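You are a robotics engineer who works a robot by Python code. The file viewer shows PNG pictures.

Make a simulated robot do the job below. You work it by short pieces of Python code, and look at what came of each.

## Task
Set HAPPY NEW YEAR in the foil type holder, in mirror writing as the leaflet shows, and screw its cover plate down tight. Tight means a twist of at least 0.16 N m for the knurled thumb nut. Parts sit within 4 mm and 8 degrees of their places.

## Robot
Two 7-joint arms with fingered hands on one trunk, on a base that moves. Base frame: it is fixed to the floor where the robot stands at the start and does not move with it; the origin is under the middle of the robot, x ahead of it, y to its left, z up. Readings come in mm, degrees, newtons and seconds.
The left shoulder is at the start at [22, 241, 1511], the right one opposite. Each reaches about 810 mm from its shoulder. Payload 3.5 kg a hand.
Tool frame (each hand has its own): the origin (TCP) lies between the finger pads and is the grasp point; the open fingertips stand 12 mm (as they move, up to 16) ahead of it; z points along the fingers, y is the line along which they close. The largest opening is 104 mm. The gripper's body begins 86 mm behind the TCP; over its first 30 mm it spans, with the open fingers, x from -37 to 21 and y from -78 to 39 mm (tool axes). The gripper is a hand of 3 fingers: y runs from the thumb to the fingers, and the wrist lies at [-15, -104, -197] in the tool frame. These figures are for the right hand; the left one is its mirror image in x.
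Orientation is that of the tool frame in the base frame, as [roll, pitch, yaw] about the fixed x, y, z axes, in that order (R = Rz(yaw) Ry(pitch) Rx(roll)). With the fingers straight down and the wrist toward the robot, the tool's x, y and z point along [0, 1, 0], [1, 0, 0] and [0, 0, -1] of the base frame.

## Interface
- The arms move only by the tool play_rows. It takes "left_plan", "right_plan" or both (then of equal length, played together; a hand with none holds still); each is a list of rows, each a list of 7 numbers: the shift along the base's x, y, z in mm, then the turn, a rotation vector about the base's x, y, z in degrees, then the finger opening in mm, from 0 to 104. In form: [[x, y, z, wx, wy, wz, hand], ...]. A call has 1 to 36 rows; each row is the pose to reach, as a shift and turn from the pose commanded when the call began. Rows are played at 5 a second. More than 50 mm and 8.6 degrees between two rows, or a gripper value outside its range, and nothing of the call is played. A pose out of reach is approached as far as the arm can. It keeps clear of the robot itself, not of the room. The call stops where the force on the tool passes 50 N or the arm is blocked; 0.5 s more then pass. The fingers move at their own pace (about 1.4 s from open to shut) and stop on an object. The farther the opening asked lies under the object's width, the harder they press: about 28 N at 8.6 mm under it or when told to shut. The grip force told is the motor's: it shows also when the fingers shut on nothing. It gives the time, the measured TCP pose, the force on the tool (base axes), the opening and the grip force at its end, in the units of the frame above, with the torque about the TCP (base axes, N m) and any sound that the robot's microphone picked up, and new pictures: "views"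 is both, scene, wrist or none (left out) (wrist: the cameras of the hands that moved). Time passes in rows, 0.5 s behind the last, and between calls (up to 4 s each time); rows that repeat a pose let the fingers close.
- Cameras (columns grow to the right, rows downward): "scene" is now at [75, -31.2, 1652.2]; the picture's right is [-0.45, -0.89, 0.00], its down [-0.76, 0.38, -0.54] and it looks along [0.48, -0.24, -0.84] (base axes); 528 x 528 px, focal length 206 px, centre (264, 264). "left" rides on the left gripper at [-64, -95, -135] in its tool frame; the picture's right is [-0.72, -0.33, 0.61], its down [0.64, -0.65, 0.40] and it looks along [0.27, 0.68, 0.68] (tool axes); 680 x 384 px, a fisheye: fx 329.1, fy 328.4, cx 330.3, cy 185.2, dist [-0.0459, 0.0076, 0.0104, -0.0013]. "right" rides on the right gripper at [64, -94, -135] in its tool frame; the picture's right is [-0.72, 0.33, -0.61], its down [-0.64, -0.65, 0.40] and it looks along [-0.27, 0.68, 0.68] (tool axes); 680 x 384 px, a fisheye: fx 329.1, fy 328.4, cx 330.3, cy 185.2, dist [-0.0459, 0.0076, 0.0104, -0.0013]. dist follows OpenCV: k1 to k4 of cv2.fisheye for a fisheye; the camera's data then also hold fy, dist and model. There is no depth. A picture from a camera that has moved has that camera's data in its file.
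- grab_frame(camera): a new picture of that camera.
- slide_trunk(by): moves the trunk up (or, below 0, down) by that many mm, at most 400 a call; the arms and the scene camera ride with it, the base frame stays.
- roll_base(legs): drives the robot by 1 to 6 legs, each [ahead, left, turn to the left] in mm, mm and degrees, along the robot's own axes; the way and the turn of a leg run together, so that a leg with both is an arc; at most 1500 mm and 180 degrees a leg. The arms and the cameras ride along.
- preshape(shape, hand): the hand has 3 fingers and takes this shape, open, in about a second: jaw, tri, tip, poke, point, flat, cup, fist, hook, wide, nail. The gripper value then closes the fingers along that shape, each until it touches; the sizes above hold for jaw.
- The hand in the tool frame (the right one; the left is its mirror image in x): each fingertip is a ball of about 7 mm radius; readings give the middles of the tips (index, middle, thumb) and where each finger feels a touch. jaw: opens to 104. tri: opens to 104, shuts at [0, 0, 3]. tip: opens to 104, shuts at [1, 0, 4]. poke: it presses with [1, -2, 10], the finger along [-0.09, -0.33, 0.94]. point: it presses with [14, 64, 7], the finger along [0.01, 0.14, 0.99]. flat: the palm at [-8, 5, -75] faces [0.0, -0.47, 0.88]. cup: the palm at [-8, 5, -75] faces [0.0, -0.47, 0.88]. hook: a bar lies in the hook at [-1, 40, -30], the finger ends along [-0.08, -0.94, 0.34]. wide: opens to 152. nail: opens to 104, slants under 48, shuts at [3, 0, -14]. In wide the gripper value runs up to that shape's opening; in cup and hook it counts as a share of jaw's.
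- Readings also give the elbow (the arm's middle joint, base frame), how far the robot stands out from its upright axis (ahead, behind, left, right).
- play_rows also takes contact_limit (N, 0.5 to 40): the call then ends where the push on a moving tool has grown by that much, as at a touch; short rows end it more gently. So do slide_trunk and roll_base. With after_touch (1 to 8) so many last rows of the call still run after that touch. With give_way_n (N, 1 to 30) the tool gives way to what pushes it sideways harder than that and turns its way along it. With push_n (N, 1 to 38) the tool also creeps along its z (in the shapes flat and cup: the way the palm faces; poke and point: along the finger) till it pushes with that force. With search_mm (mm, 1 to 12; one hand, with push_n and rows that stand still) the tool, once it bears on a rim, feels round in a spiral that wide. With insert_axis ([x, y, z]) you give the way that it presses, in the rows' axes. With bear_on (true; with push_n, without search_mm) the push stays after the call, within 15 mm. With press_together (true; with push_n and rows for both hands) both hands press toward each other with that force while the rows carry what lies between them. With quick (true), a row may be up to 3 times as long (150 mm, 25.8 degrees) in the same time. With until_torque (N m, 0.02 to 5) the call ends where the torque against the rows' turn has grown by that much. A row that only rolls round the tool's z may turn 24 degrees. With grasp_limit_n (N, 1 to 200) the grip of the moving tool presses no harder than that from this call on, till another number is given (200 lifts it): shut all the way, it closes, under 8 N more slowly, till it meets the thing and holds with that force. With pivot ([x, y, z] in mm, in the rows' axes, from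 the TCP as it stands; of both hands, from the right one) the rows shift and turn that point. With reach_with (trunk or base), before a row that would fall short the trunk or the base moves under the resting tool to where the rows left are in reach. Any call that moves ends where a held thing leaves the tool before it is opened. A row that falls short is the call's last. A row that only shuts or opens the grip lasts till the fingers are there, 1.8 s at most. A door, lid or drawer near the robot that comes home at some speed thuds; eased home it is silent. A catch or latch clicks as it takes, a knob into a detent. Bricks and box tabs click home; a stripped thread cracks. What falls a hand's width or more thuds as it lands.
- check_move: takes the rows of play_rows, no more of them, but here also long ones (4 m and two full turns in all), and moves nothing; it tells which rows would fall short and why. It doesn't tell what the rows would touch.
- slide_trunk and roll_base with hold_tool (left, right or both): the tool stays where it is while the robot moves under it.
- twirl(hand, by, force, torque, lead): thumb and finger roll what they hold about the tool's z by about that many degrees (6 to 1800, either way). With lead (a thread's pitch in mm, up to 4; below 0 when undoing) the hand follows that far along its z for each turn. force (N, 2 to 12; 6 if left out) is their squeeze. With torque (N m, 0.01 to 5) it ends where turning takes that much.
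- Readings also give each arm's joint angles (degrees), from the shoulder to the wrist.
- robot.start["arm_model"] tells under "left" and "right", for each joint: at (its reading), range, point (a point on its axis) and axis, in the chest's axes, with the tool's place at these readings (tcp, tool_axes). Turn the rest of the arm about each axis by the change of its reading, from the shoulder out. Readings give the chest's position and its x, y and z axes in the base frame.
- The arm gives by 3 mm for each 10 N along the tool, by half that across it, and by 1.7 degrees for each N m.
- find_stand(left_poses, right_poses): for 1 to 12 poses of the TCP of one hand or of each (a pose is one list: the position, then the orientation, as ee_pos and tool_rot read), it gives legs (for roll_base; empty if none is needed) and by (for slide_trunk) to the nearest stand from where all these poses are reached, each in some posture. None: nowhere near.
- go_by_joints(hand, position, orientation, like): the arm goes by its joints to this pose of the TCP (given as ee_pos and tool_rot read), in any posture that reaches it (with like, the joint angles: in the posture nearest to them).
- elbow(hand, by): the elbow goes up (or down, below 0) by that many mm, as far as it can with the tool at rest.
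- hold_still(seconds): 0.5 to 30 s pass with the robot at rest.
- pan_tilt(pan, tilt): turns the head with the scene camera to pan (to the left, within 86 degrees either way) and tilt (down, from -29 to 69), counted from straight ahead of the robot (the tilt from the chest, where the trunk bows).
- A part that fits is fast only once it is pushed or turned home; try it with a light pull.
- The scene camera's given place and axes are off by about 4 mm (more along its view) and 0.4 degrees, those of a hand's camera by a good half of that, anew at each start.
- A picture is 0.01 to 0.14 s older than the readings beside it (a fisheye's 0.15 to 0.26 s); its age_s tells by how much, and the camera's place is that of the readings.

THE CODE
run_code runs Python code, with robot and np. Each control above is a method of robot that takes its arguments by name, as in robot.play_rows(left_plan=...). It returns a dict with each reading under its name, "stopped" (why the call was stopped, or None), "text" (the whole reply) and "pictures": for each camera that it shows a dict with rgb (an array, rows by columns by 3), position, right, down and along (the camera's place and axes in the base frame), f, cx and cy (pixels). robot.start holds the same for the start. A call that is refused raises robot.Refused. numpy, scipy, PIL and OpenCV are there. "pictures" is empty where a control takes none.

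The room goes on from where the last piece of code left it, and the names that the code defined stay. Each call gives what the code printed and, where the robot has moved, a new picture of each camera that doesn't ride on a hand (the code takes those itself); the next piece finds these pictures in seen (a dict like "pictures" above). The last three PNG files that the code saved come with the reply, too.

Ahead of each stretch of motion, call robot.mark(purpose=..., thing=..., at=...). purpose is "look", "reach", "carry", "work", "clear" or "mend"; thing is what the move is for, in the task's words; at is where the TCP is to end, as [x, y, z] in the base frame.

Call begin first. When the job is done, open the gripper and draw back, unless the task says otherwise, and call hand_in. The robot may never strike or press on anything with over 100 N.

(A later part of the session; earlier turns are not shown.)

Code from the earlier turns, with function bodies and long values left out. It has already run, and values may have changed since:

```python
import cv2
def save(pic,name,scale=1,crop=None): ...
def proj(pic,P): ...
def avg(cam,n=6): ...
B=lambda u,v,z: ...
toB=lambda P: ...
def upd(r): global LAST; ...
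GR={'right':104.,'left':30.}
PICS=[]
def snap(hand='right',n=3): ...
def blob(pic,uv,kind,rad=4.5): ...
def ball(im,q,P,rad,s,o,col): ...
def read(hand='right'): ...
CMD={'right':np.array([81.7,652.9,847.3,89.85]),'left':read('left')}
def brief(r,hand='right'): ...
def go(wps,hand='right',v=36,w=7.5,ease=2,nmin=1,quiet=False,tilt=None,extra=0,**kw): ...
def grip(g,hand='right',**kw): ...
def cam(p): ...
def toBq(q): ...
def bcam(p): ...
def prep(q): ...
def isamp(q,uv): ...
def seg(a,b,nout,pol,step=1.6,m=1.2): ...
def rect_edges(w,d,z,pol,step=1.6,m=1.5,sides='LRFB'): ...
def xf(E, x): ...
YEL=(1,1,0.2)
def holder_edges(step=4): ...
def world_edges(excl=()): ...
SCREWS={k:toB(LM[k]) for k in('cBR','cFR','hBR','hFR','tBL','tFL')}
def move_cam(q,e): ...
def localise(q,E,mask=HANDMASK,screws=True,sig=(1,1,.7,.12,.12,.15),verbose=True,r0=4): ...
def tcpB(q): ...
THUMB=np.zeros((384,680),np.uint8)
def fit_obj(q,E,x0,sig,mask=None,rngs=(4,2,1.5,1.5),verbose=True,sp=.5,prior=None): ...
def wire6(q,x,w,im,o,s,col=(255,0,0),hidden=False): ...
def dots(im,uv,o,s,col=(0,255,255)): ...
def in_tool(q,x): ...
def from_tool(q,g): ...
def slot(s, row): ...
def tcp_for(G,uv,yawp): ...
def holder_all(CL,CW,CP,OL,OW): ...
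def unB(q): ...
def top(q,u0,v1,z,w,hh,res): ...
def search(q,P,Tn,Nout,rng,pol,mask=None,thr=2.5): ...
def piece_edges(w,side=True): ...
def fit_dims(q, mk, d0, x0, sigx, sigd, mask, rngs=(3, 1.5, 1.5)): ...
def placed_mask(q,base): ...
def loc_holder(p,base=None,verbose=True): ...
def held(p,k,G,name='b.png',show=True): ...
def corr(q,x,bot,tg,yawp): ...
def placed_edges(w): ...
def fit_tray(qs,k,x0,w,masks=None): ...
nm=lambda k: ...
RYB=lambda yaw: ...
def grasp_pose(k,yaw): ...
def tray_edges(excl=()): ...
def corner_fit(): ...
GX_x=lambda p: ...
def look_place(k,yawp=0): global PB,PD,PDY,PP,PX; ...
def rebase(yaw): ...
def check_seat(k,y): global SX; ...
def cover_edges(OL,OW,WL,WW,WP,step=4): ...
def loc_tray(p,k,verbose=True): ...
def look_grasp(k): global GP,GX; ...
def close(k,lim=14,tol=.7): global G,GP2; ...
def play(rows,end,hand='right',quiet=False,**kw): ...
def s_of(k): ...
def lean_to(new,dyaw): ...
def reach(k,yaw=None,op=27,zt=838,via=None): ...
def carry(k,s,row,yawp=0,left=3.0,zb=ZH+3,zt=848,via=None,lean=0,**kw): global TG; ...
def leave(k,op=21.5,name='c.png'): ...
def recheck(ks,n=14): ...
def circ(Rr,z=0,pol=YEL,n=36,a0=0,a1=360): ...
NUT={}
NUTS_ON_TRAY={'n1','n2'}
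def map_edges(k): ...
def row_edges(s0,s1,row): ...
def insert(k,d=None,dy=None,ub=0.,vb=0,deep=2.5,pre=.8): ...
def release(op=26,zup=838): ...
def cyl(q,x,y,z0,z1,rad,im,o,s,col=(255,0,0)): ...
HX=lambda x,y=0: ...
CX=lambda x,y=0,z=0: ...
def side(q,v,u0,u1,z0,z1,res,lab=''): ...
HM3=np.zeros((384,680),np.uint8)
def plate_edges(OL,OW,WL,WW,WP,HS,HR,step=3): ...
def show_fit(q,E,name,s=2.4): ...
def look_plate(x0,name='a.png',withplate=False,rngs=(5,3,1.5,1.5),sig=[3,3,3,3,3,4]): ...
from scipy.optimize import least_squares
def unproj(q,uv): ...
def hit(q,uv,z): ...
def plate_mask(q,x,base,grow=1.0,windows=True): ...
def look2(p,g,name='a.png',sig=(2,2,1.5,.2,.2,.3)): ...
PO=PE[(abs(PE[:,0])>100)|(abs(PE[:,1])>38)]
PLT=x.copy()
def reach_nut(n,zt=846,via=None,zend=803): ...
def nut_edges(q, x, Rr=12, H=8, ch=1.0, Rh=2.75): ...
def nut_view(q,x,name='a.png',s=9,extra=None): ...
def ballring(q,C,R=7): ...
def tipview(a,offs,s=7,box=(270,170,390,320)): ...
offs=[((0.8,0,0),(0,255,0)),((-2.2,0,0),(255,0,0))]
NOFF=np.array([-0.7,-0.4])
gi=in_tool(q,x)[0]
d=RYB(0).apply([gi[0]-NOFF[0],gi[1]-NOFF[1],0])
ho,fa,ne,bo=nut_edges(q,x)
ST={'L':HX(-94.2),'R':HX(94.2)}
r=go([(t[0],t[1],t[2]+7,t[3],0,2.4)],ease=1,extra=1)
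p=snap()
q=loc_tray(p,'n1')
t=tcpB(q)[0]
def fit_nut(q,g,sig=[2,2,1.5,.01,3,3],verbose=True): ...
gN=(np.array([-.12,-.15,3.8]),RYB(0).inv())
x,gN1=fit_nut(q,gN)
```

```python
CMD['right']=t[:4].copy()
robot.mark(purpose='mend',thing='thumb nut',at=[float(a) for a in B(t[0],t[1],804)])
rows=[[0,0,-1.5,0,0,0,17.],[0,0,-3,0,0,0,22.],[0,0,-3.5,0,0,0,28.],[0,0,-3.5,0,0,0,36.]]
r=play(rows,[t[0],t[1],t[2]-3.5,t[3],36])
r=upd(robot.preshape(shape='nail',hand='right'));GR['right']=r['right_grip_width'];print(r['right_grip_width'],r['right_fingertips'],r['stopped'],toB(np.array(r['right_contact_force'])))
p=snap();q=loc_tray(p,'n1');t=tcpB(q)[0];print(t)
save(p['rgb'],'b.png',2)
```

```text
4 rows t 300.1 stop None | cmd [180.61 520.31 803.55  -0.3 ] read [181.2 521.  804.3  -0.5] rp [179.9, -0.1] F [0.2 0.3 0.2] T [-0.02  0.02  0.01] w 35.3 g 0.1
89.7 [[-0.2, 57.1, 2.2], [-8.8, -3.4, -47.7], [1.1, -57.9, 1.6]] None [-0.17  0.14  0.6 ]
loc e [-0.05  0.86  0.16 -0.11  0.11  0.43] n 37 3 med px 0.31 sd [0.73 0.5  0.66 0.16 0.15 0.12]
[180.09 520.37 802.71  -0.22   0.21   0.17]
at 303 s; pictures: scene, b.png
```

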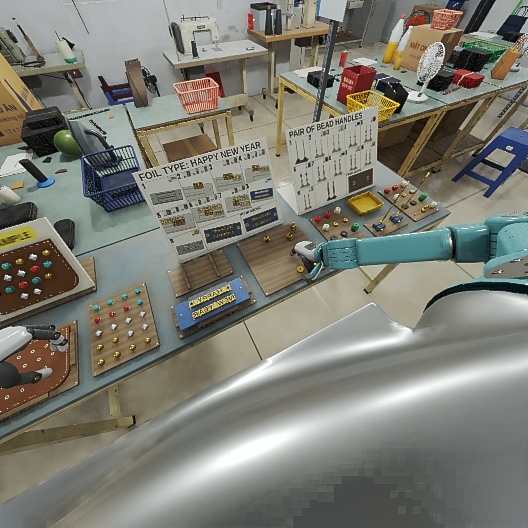

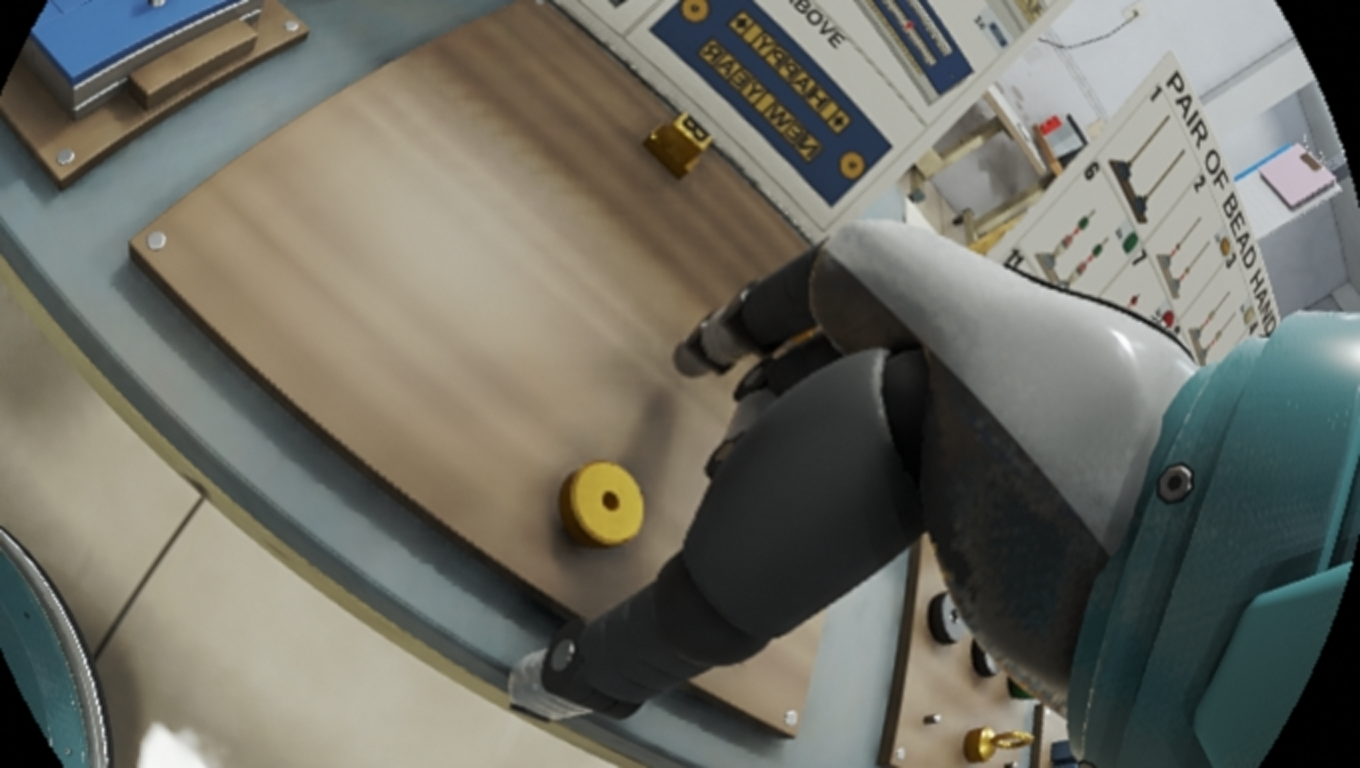

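```python
x0=NUT['n1'][:6].copy();ho,fa,ne,bo=nut_edges(q,x0)
x,_=fit_obj(q,np.vstack([ho,ho,fa]),x0,[3,3,.01,.01,.01,.01],None,rngs=(4,1.5,1.5));gi=in_tool(q,x)[0];print(gi)
CMD['right']=t[:4].copy();GR['right']=104
robot.mark(purpose='reach',thing='thumb nut',at=[float(a) for a in B(x[0]+1.5,x[1],785)])
d=RYB(0).apply([gi[0]-1.2,gi[1]+.4,0])
r=play([[*map(float,B(*d)),0,0,0,36.]]*3,[t[0]+d[0],t[1]+d[1],t[2],t[3],36])
if r['right_grip_width']>42: r=grip(36)
p=snap();q=loc_tray(p,'n1');t=tcpB(q)[0];print(t,r['right_fingertips'])
x,_=fit_obj(q,np.vstack([ho,ho,fa]),x,[3,3,.01,.01,.01,.01],None,rngs=(4,1.5,1.5));gi=in_tool(q,x)[0];print(gi)
save(tipview(p,offs,7,(260,150,400,320)),'a.png')
```

```text
fit [179.63 518.84 795.2    0.    -0.     0.  ] n 48 / 48 med px 0.20 sd [0.07 0.08 0.01 0.01 0.01 0.01]
[ 0.44 -1.56  7.51]
3 rows t 304.3 stop None | cmd [180.86 519.21 802.71  -0.22] read [181.84 517.25 803.2   -0.5 ] rp [179.9, -0.1] F [ 0.1  0.1 -0.6] T [-0.01  0.02  0.  ] w 42.3 g 0.1
1 rows t 305.2 stop None | cmd [180.86 519.21 802.71  -0.22] read [181.7 517.3 803.2  -0.5] rp [179.9, -0.1] F [-0.6 -0.4  0.5] T [ 0.01  0.01 -0.01] w 36.4 g 0.0
loc e [ 0.7   1.67 -0.16 -0.18  0.12  0.28] n 36 3 med px 0.28 sd [0.84 0.59 0.74 0.18 0.16 0.14]
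[181.1  518.72 803.05  -0.21   0.15   0.11] [[1.7, 24.9, -14.0], [-8.6, -3.5, -47.7], [2.2, -27.4, -14.9]]
fit [179.91 518.94 795.2    0.    -0.     0.  ] n 48 / 48 med px 0.17 sd [0.07 0.08 0.01 0.01 0.01 0.01]
[1.17 0.2  7.86]
at 305 s; pictures: scene, a.png
```

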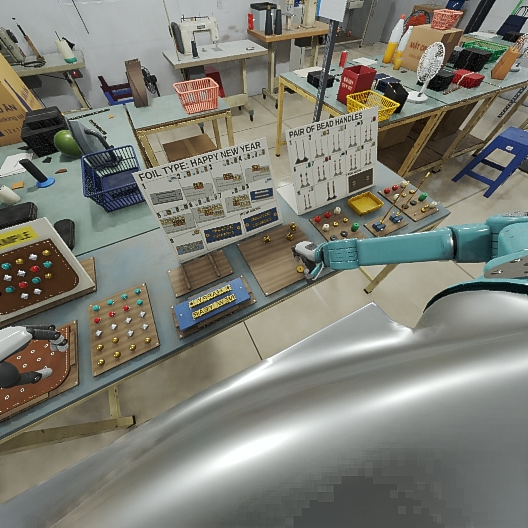

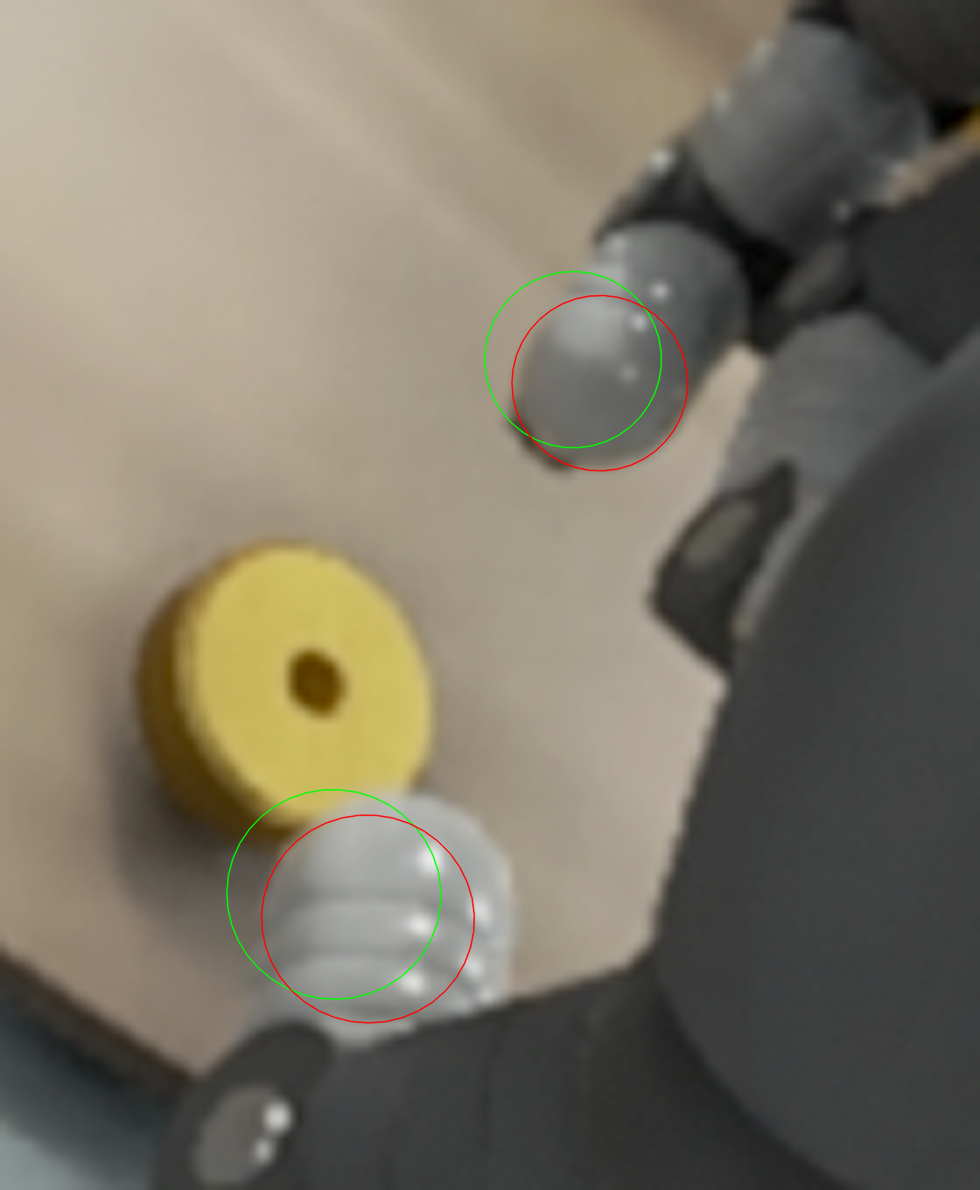

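```python
NOFF=np.array([0.1,-0.7])
CMD['right']=t[:4].copy()
d=RYB(0).apply([gi[0]-NOFF[0],gi[1]-NOFF[1],0])
r=go([(t[0]+d[0],t[1]+d[1],786,t[3],36,5),(t[0]+d[0],t[1]+d[1],776,t[3],36,1.6)],ease=0,contact_limit=2.5)
p=snap();q=loc_tray(p,'n1');t=tcpB(q)[0];print(t,r['right_fingertips'])
x,_=fit_obj(q,np.vstack([ho,ho,fa]),x,[3,3,.01,.01,.01,.01],None,rngs=(4,1.5,1.5));gi=in_tool(q,x)[0];print(gi)
save(tipview(p,offs[1:],7,(260,150,400,320)),'a.png')
```

```text
10 rows t 307.5 stop stopped in row 9 (right hand): the force on the tool changed by as much as was asked; the commanded pose now lies on the row's line, as far along as the tool got | cmd [179.89 520.   779.5   -0.5 ] read [179.89 520.   779.5   -0.5 ] rp [179.8, -0.1] F [ 0.3 -0.2  1. ] T [ 0.01  0.   -0.01] w 35.8 g 0.1 right_touch: [[4.7, 22.0, -7.5], -, -]
loc e [ 0.07  2.23 -0.43 -0.12  0.4   0.42] n 20 2 med px 0.24 sd [0.75 0.36 0.69 0.16 0.22 0.11]
[179.95 520.82 779.67  -0.11   0.19   0.38] [[1.7, 24.9, -14.0], [-8.6, -3.5, -47.7], [1.0, -25.7, -15.1]]
fit [179.79 519.14 795.2    0.    -0.     0.  ] n 42 / 48 med px 0.18 sd [0.08 0.08 0.01 0.01 0.01 0.01]
[  0.26  -1.63 -15.54]
at 308 s; pictures: scene, a.png
```

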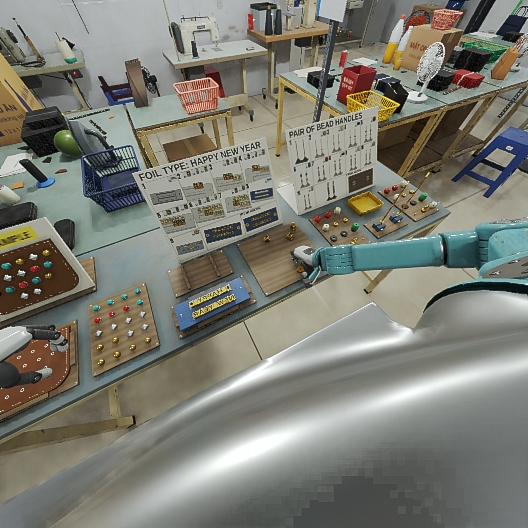

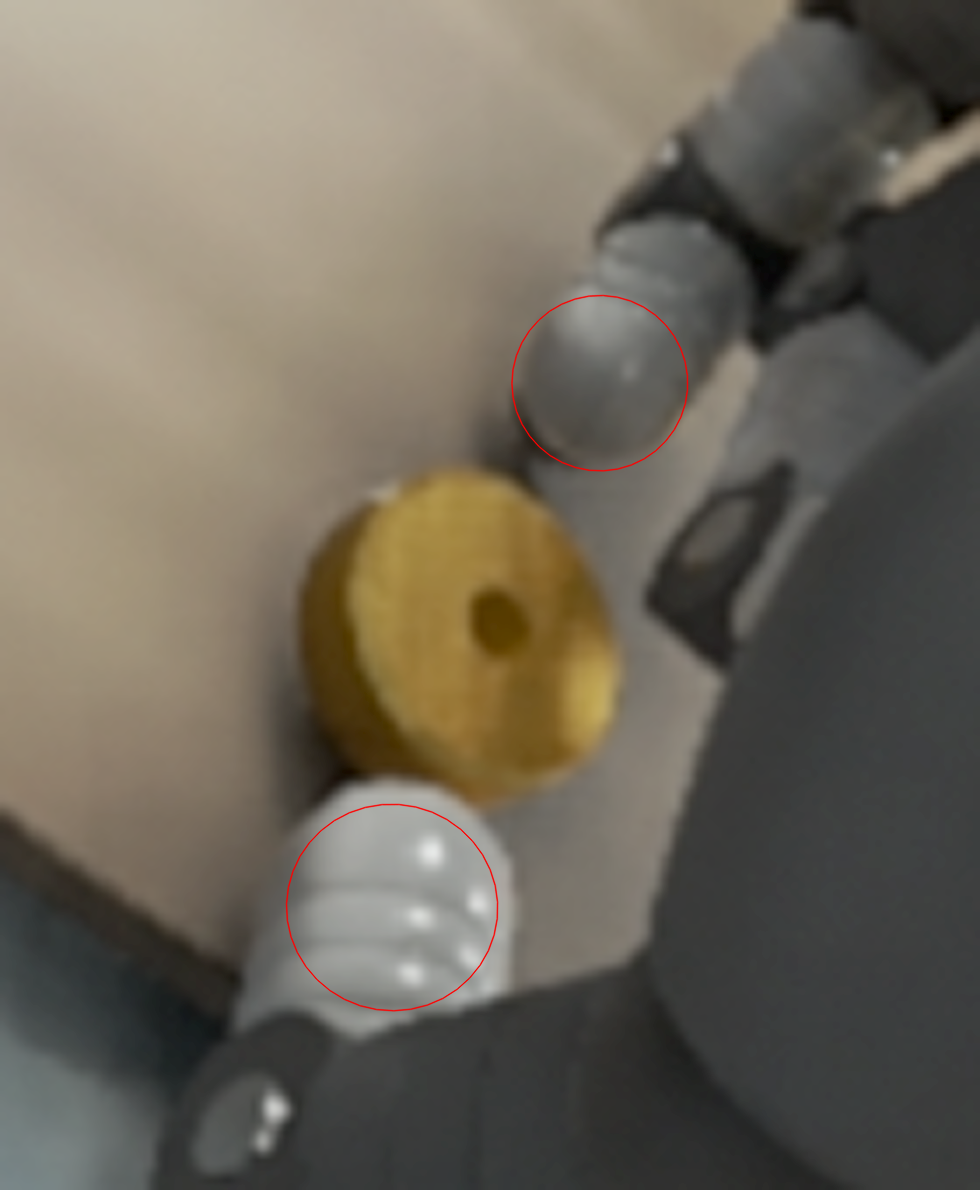

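```python
c=list(CMD['right'])
r=play([[0,0,0,0,0,0,36.]]*3,c+[36],push_n=3)
r=play([[0,0,0,0,0,0,0.]]*5,list(CMD['right'])+[0],push_n=3,grasp_limit_n=5)
print(r['right_fingertips'])
p=snap();q=loc_tray(p,'n1');t=tcpB(q)[0];print(t)
x,_=fit_obj(q,np.vstack([ho,ho,fa]),x,[3,3,.01,.01,.01,.01],None,rngs=(4,1.5,1.5));gi=in_tool(q,x)[0];print(gi)
nut_view(q,x)
```

```text
3 rows t 308.3 stop None | cmd [179.93 519.91 779.6   -0.5 ] read [179.93 519.91 779.6   -0.5 ] rp [179.5, -0.1] F [-1.1 -0.8  3.3] T [0.05 0.03 0.03] w 35.7 g 0.0 right_touch: [[4.9, 21.6, -7.5], -, -]
5 rows t 310.2 stop None | cmd [180.43 520.02 779.    -0.5 ] read [180.43 520.02 779.    -0.5 ] rp [179.7, -0.1] F [-0.   0.1  3.5] T [0.06 0.04 0.  ] w 19.3 g 4.9 right_touch: [[4.0, 11.9, -12.2], -, [4.2, -13.6, -14.4]]
[[3.3, 16.1, -14.0], [-9.7, -2.4, -53.8], [3.5, -18.3, -14.7]]
loc e [-0.11  2.09 -0.07 -0.19  0.3   0.37] n 19 2 med px 0.35 sd [0.75 0.41 0.71 0.17 0.2  0.13]
[180.62 520.43 779.52  -0.17   0.15   0.31]
fit [178.47 521.08 795.2    0.    -0.     0.  ] n 44 / 48 med px 0.18 sd [0.08 0.08 0.01 0.01 0.01 0.01]
[  2.24   0.69 -15.66]
at 310 s; pictures: scene, a.png
```

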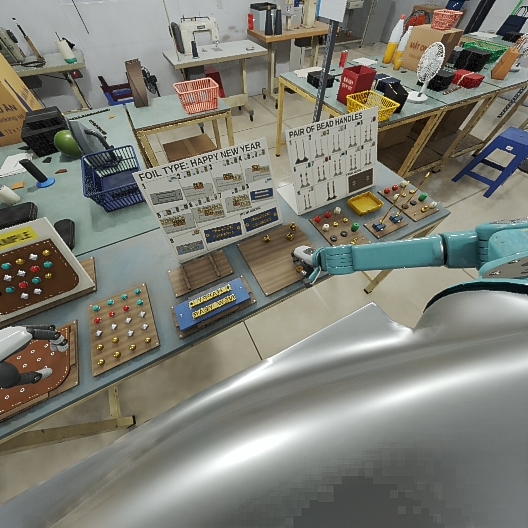

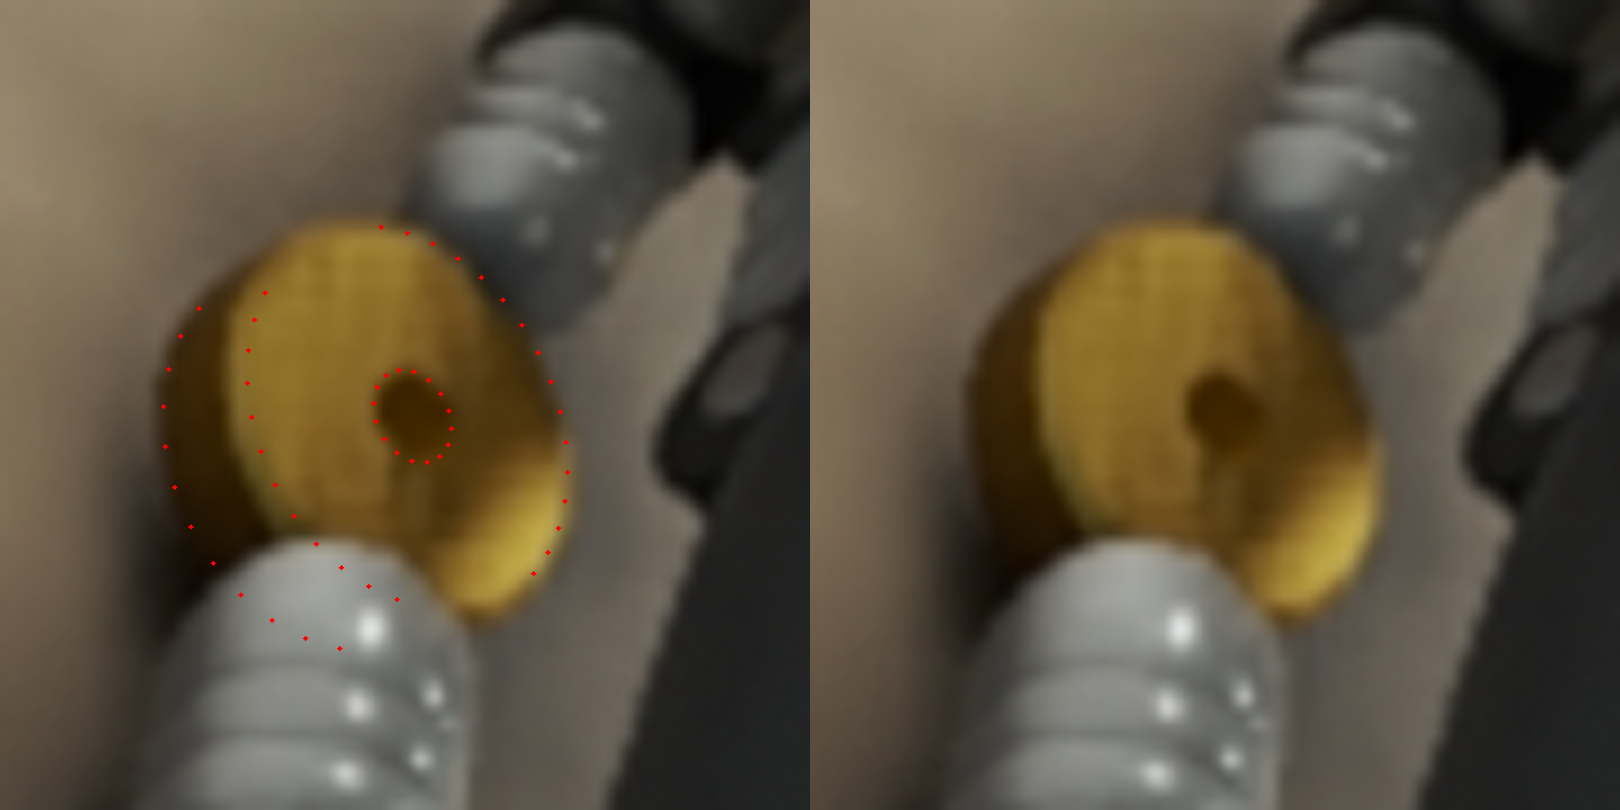

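```python
CMD['right']=t[:4].copy();gN=(gi.copy(),RYB(0).inv())
robot.mark(purpose='carry',thing='thumb nut',at=[float(a) for a in B(ST['L'][0],ST['L'][1],796)])
r=go([(t[0],t[1],t[2]+14,t[3],0,5)],ease=1,extra=0)
p=snap();q=loc_tray(p,'n1');t=tcpB(q)[0];print(t,r['right_fingertips'])
TN=np.zeros_like(THUMB)
def nail_mask(q,tips):
    tt,Rr=tcpB(q);m=np.zeros_like(THUMB)
    for k,pts in((2,[[0,0,0],[0,-15,0],[0,-30,-5]]),):
        P=np.vstack([ballring(q,tt[:3]+Rr.apply(tips[k]+[-2.2,0,0]+np.array(o)),9.5) for o in pts]);cv2.fillConvexPoly(m,cv2.convexHull(proj(q,P).astype(np.int32)),1)
    return m
def fit_nut(q,g,tips,sig=[2,2,1.5,.01,3,3],verbose=True):
    x=from_tool(q,g);x[3]=0
    ho=circ(2.75,0,np.zeros(3),16);fa=circ(11.85,-.25,np.zeros(3),30,-60,170);bo=nut_edges(q,x)[3]
    x,_=fit_obj(q,np.vstack([ho,fa,bo]),x,sig,nail_mask(q,tips),rngs=(3,1.5,1.5),verbose=verbose);return x,in_tool(q,x)
x,gN1=fit_nut(q,gN,p['tips']);print(gN1[0]);nut_view(q,x)
```

```text
4 rows t 311.4 stop None | cmd [180.62 520.43 793.52  -0.17] read [181.53 519.73 792.5   -0.4 ] rp [179.8, 0.0] F [-0.2 -0.7 -0.6] T [0.03 0.03 0.01] w 19.2 g 2.9 right_touch: [[4.3, 11.5, -14.4], -, [3.0, -12.5, -13.9]]
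loc e [ 2.06  2.04 -0.38 -0.13  0.26  0.47] n 26 2 med px 0.31 sd [0.77 0.42 0.7  0.16 0.19 0.12]
[181.21 519.73 791.01  -0.12   0.16   0.34] [[3.3, 16.1, -14.0], [-8.4, -3.9, -53.5], [2.8, -18.4, -14.9]]
fit [178.79 519.26 806.82   0.    -2.31  -0.93] n 51 / 58 med px 0.44 sd [0.33 0.62 0.77 0.01 1.19 1.22]
[  2.52  -0.44 -15.79]
at 311 s; pictures: scene, a.png
```

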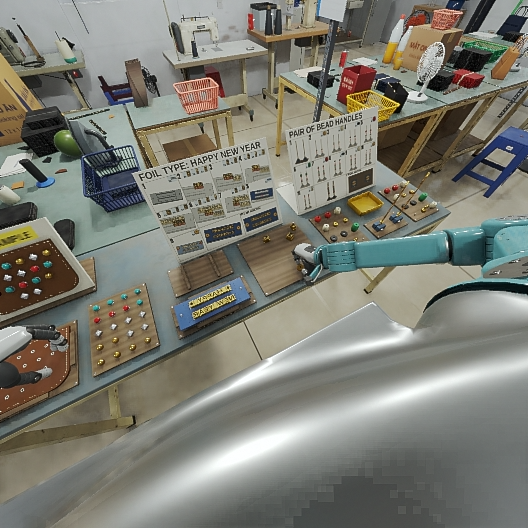

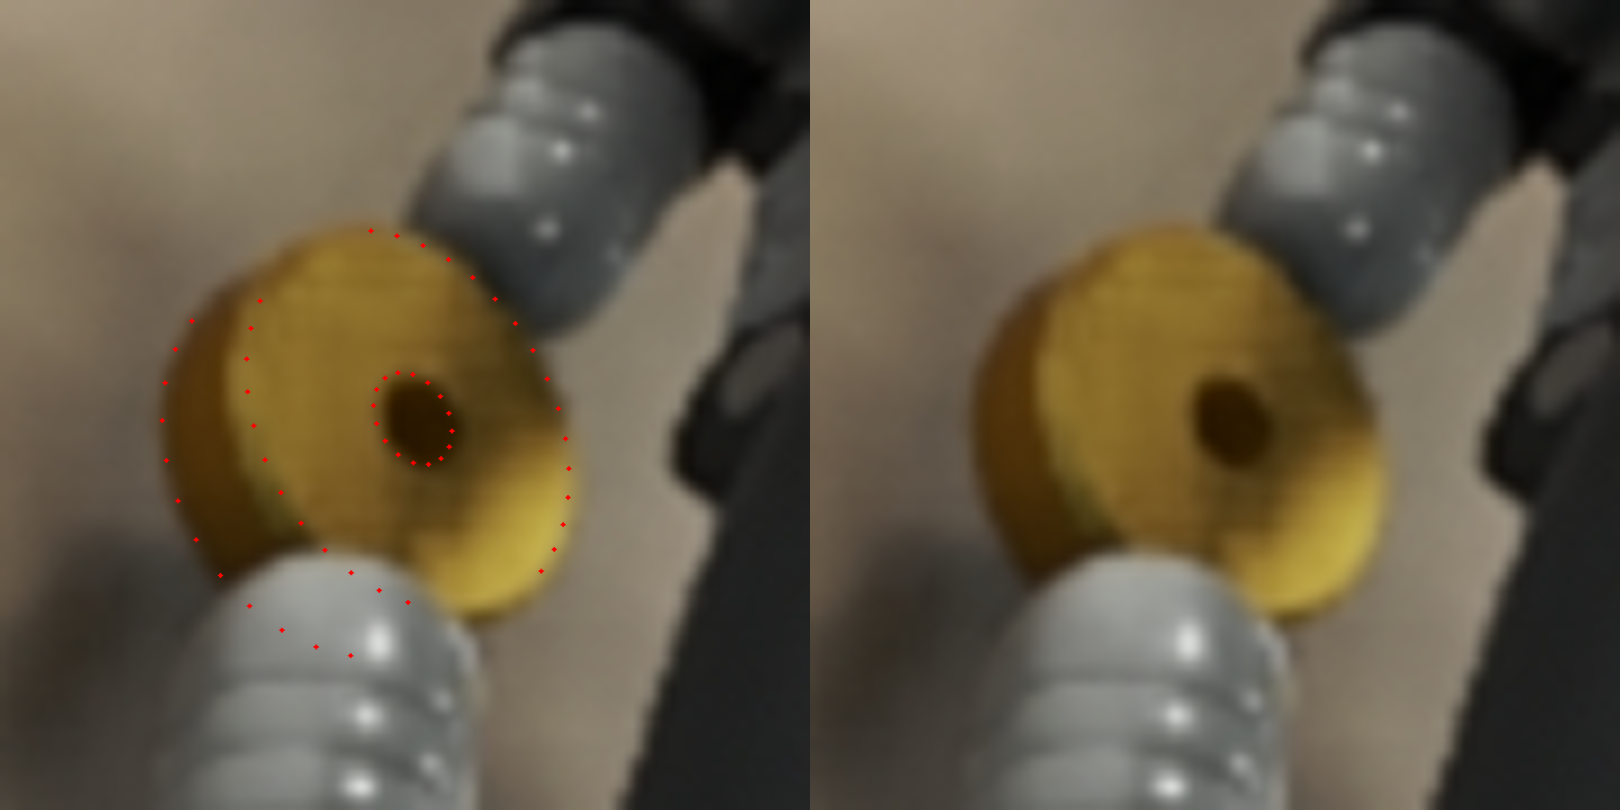

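```python
CMD['right']=t[:4].copy();gN=gN1
tg=ST['L'][:2]-RYB(0).apply([2.2,0,0])[:2]
r=go([(t[0]-12,t[1],822,0,0,14),(t[0]-70,t[1]+3,830,0,0,30),(tg[0]+25,tg[1],828,0,0,30),(tg[0],tg[1],820,0,0,14),(tg[0],tg[1],810,0,0,6)],ease=3,extra=0)
p=snap();save(p['rgb'],'b.png',2)
pl=avg('left',4); save(pl,'l.png',7,(400,20,550,140))
print(r['right_fingertips'])
```

```text
21 rows t 315.9 stop None | cmd [-216.02  536.    810.      0.  ] read [-215.39  536.28  811.8    -0.5 ] rp [179.7, 0.0] F [-0.  -0.2 -0.8] T [-0.    0.03  0.01] w 18.9 g 2.8 right_touch: [[4.0, 10.9, -14.9], -, [3.5, -13.6, -14.8]]
[[3.3, 16.1, -14.0], [-8.4, -3.9, -53.5], [2.8, -18.4, -14.9]]
at 316 s; pictures: scene, b.png, l.png
```

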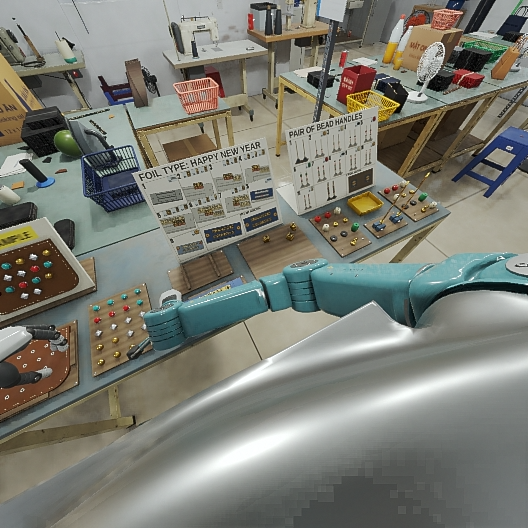

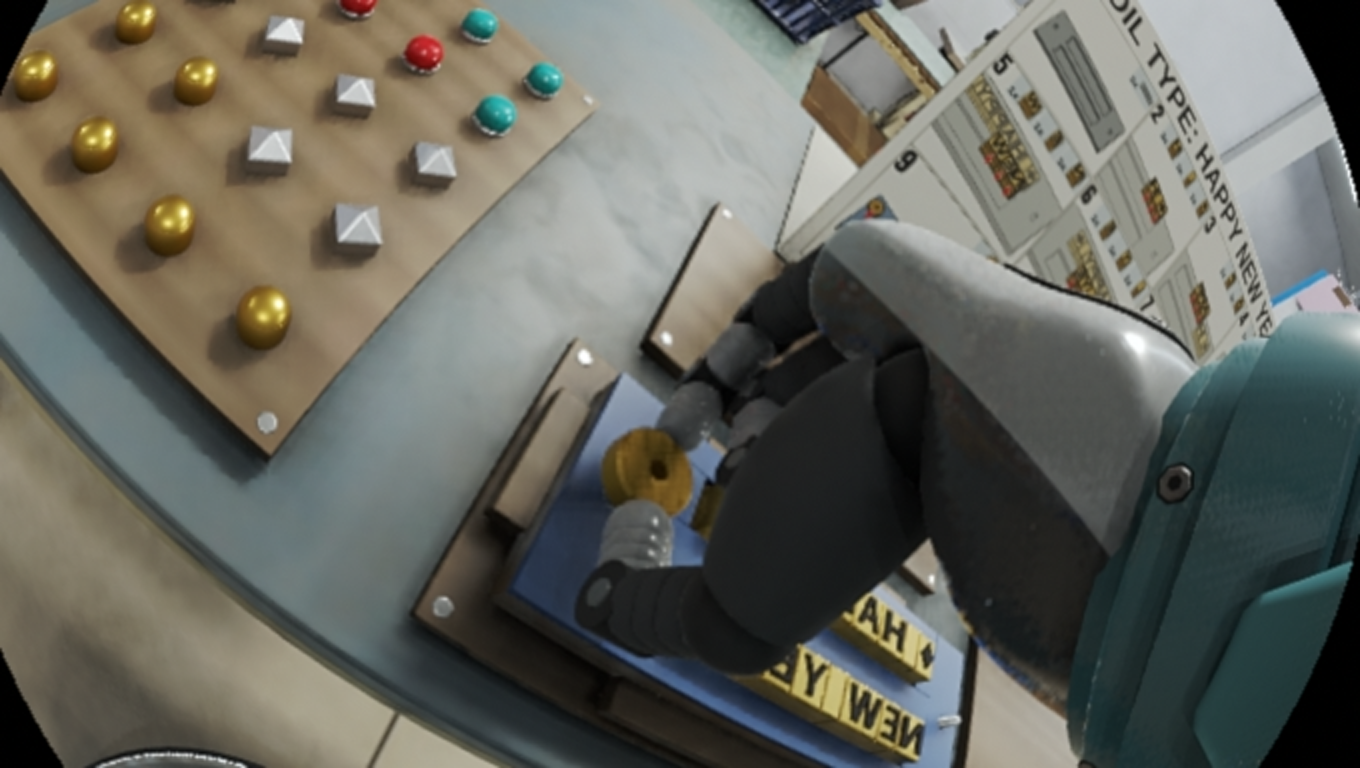

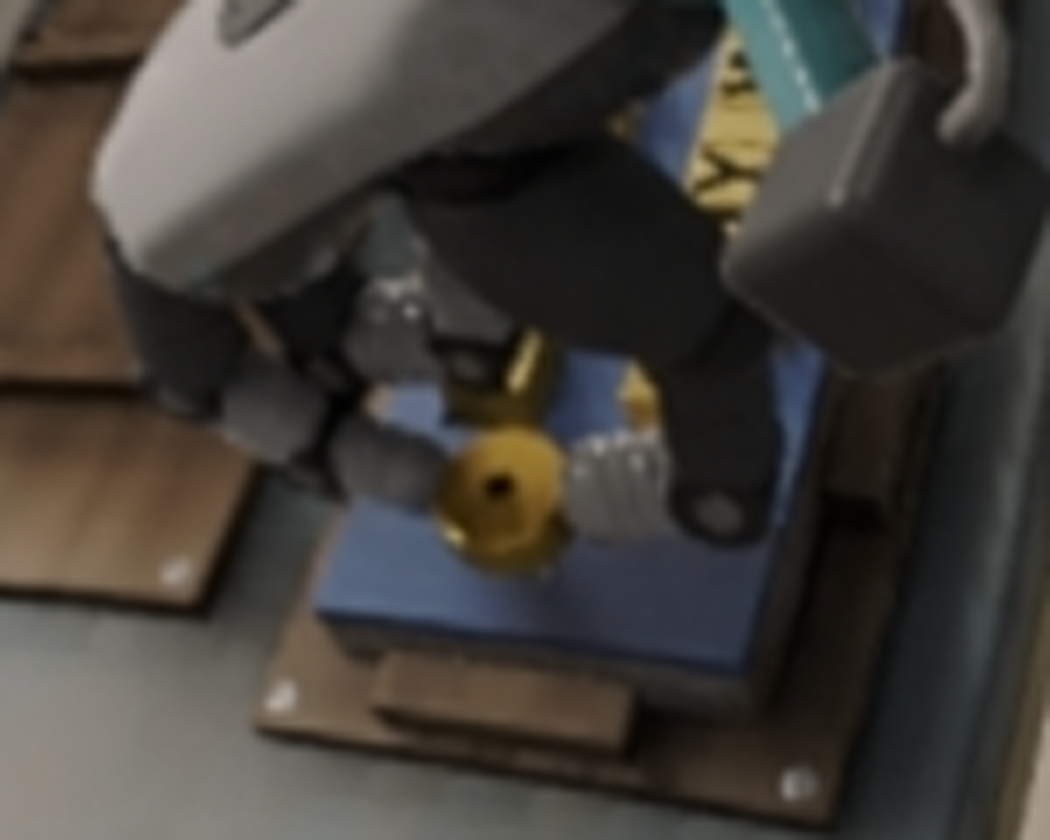

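```python
POW=xf(PO,PLT);POW[:,9:12]=np.array([-1,0,1.])/1.414
HMN=np.zeros_like(HM3)
cv2.fillPoly(HMN,[(np.array([[655,420],[690,360],[730,320],[810,250],[830,215],[920,210],[1200,350],[1360,300],[1360,768],[1060,768],[1060,720],[990,670],[930,545],[790,660],[750,685],[640,665],[570,620],[575,570],[595,530],[595,440],[630,420]])/2).astype(np.int32)],1)
def loc_plate(p,mask=HMN,r0=6,sig=(2,2,1.5,.25,.25,.3)):
    q=bcam(p);q=localise(q,POW,placed_mask(q,mask),screws=True,sig=sig,r0=r0);p['q']=q;return q
q=loc_plate(p);t=tcpB(q)[0];print(t)
x,g1=fit_nut(q,gN,p['tips']);print(g1[0],'nut - stud',x[:2]-ST['L'][:2])
S=np.zeros((len(SCREWS)+2,12));S[:,:3]=list(SCREWS.values())+[np.r_[ST[k][:2],812.2] for k in 'LR']
show_fit(q,np.vstack([POW,S]),'a.png',2);nut_view(q,x,'b.png')
pl['hand']='left';ql=bcam(pl)
ML=np.zeros_like(HM3);cv2.fillPoly(ML,[np.array([[400,0],[560,0],[560,75],[515,78],[512,100],[480,106],[460,100],[440,93],[410,70]],np.int32)],1)
ql=localise(ql,POW,ML,screws=True,sig=(4,4,4,.5,.5,.5),r0=6)
im=cv2.resize(ql['rgb'][20:140,400:550],None,fx=7,fy=7,interpolation=cv2.INTER_CUBIC)
for a in (proj(ql,np.vstack([POW,S,xf(circ(12),x),xf(circ(2.75),x)])[:,:3])-[400,20]+.5)*7-.5:
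    if abs(a).max()<3000: cv2.circle(im,(int(a[0]*16),int(a[1]*16)),24,(255,0,0),-1,cv2.LINE_AA,4)
save(im,'l.png')
```

```text
loc e [-1.39 -1.46  1.31 -0.13  0.09  0.3 ] n 83 6 med px 0.11 sd [0.22 0.27 0.47 0.11 0.07 0.05]
[-218.41  534.93  812.53   -0.21    0.22    0.12]
fit [-221.76  532.52  830.44   -0.     -2.23   -0.31] n 51 / 58 med px 0.19 sd [0.31 0.52 0.68 0.01 1.04 0.93]
[  3.38  -2.36 -17.91] nut - stud [-3.54 -3.48]
loc e [ 1.15 -0.03  3.2  -0.49  0.14  0.39] n 36 5 med px 0.28 sd [1.6  1.41 2.03 0.26 0.29 0.14]
at 316 s; pictures: a.png, b.png, l.png
```

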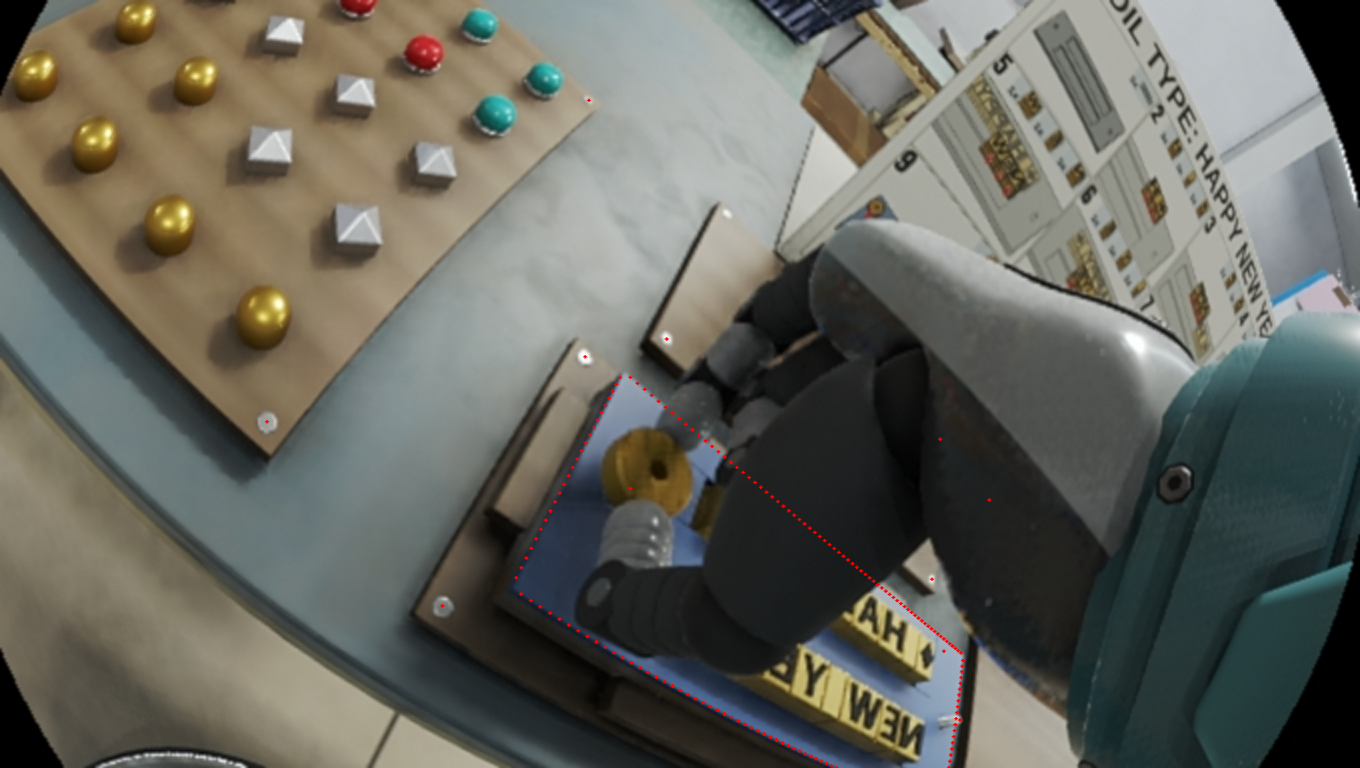

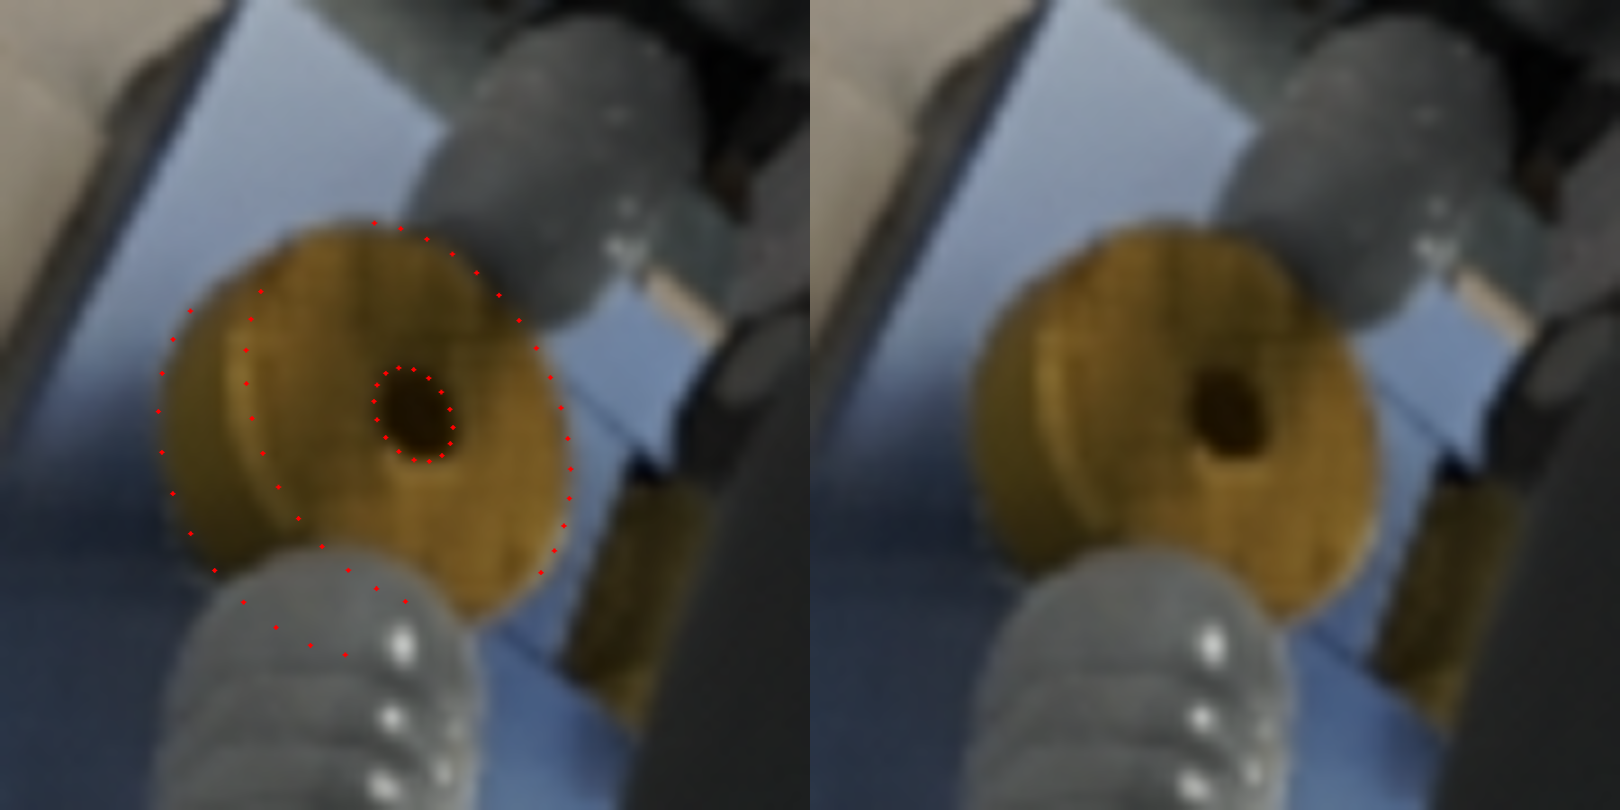

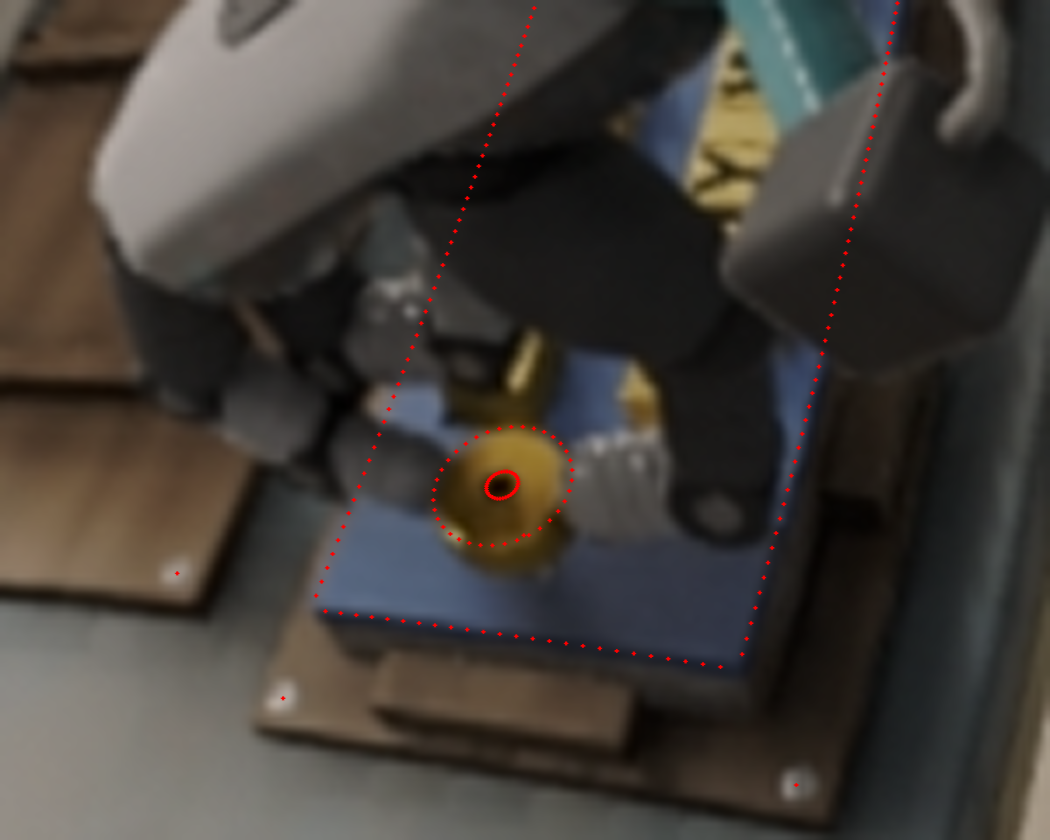

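```python
def tri_nut(q,ql,x):
    b1=blob(q,proj(q,x[:3]),'y0' if False else 'd',8);b2=blob(ql,proj(ql,x[:3]),'d',4.5)
    s=least_squares(lambda y:np.r_[proj(q,y)-b1,proj(ql,y)-b2],x[:3]);return s.x,s.fun
P,f=tri_nut(q,ql,x);print(P,f,'in tool',in_tool(q,np.r_[P,0,0,0])[0],'off',P[:2]-ST['L'][:2])
# stud overlays in stored pictures
def stud_view(qq,S,s=10):
    c=proj(qq,np.r_[S[:2],807]);x0,y0=int(c[0])-20,int(c[1])-20
    im=cv2.resize(np.pad(qq['rgb'],((40,40),(40,40),(0,0)))[y0+40:y0+80,x0+40:x0+80],None,fx=s,fy=s,interpolation=cv2.INTER_CUBIC)
    P=np.vstack([circ(2.5,z,n=12)[:,:3]+np.r_[S[:2],0] for z in(812.2,803.2,800.2)])
    for a in (proj(qq,P)-[x0,y0]+.5)*s-.5: cv2.circle(im,(int(a[0]*16),int(a[1]*16)),24,(255,0,0),-1,cv2.LINE_AA,4)
    return im
i290=[i for i,a in enumerate(PICS) if 'q' in a and abs(tcpB(a['q'])[0][2]-848.85)<.1][0]
ids=[i290,91,94,101]
save(np.vstack([np.hstack([stud_view(PICS[i]['q'],ST['L']) for i in ids]),np.hstack([stud_view(PICS[i]['q'],ST['R']) for i in (len(PICS)-1,91,8,13)])]),'a.png')
```

```text
[-220.28  535.44  827.25] [-0.18  0.06 -0.23 -0.35] in tool [  1.9    0.56 -14.71] off [-2.05 -0.56]
at 316 s; pictures: a.png
```

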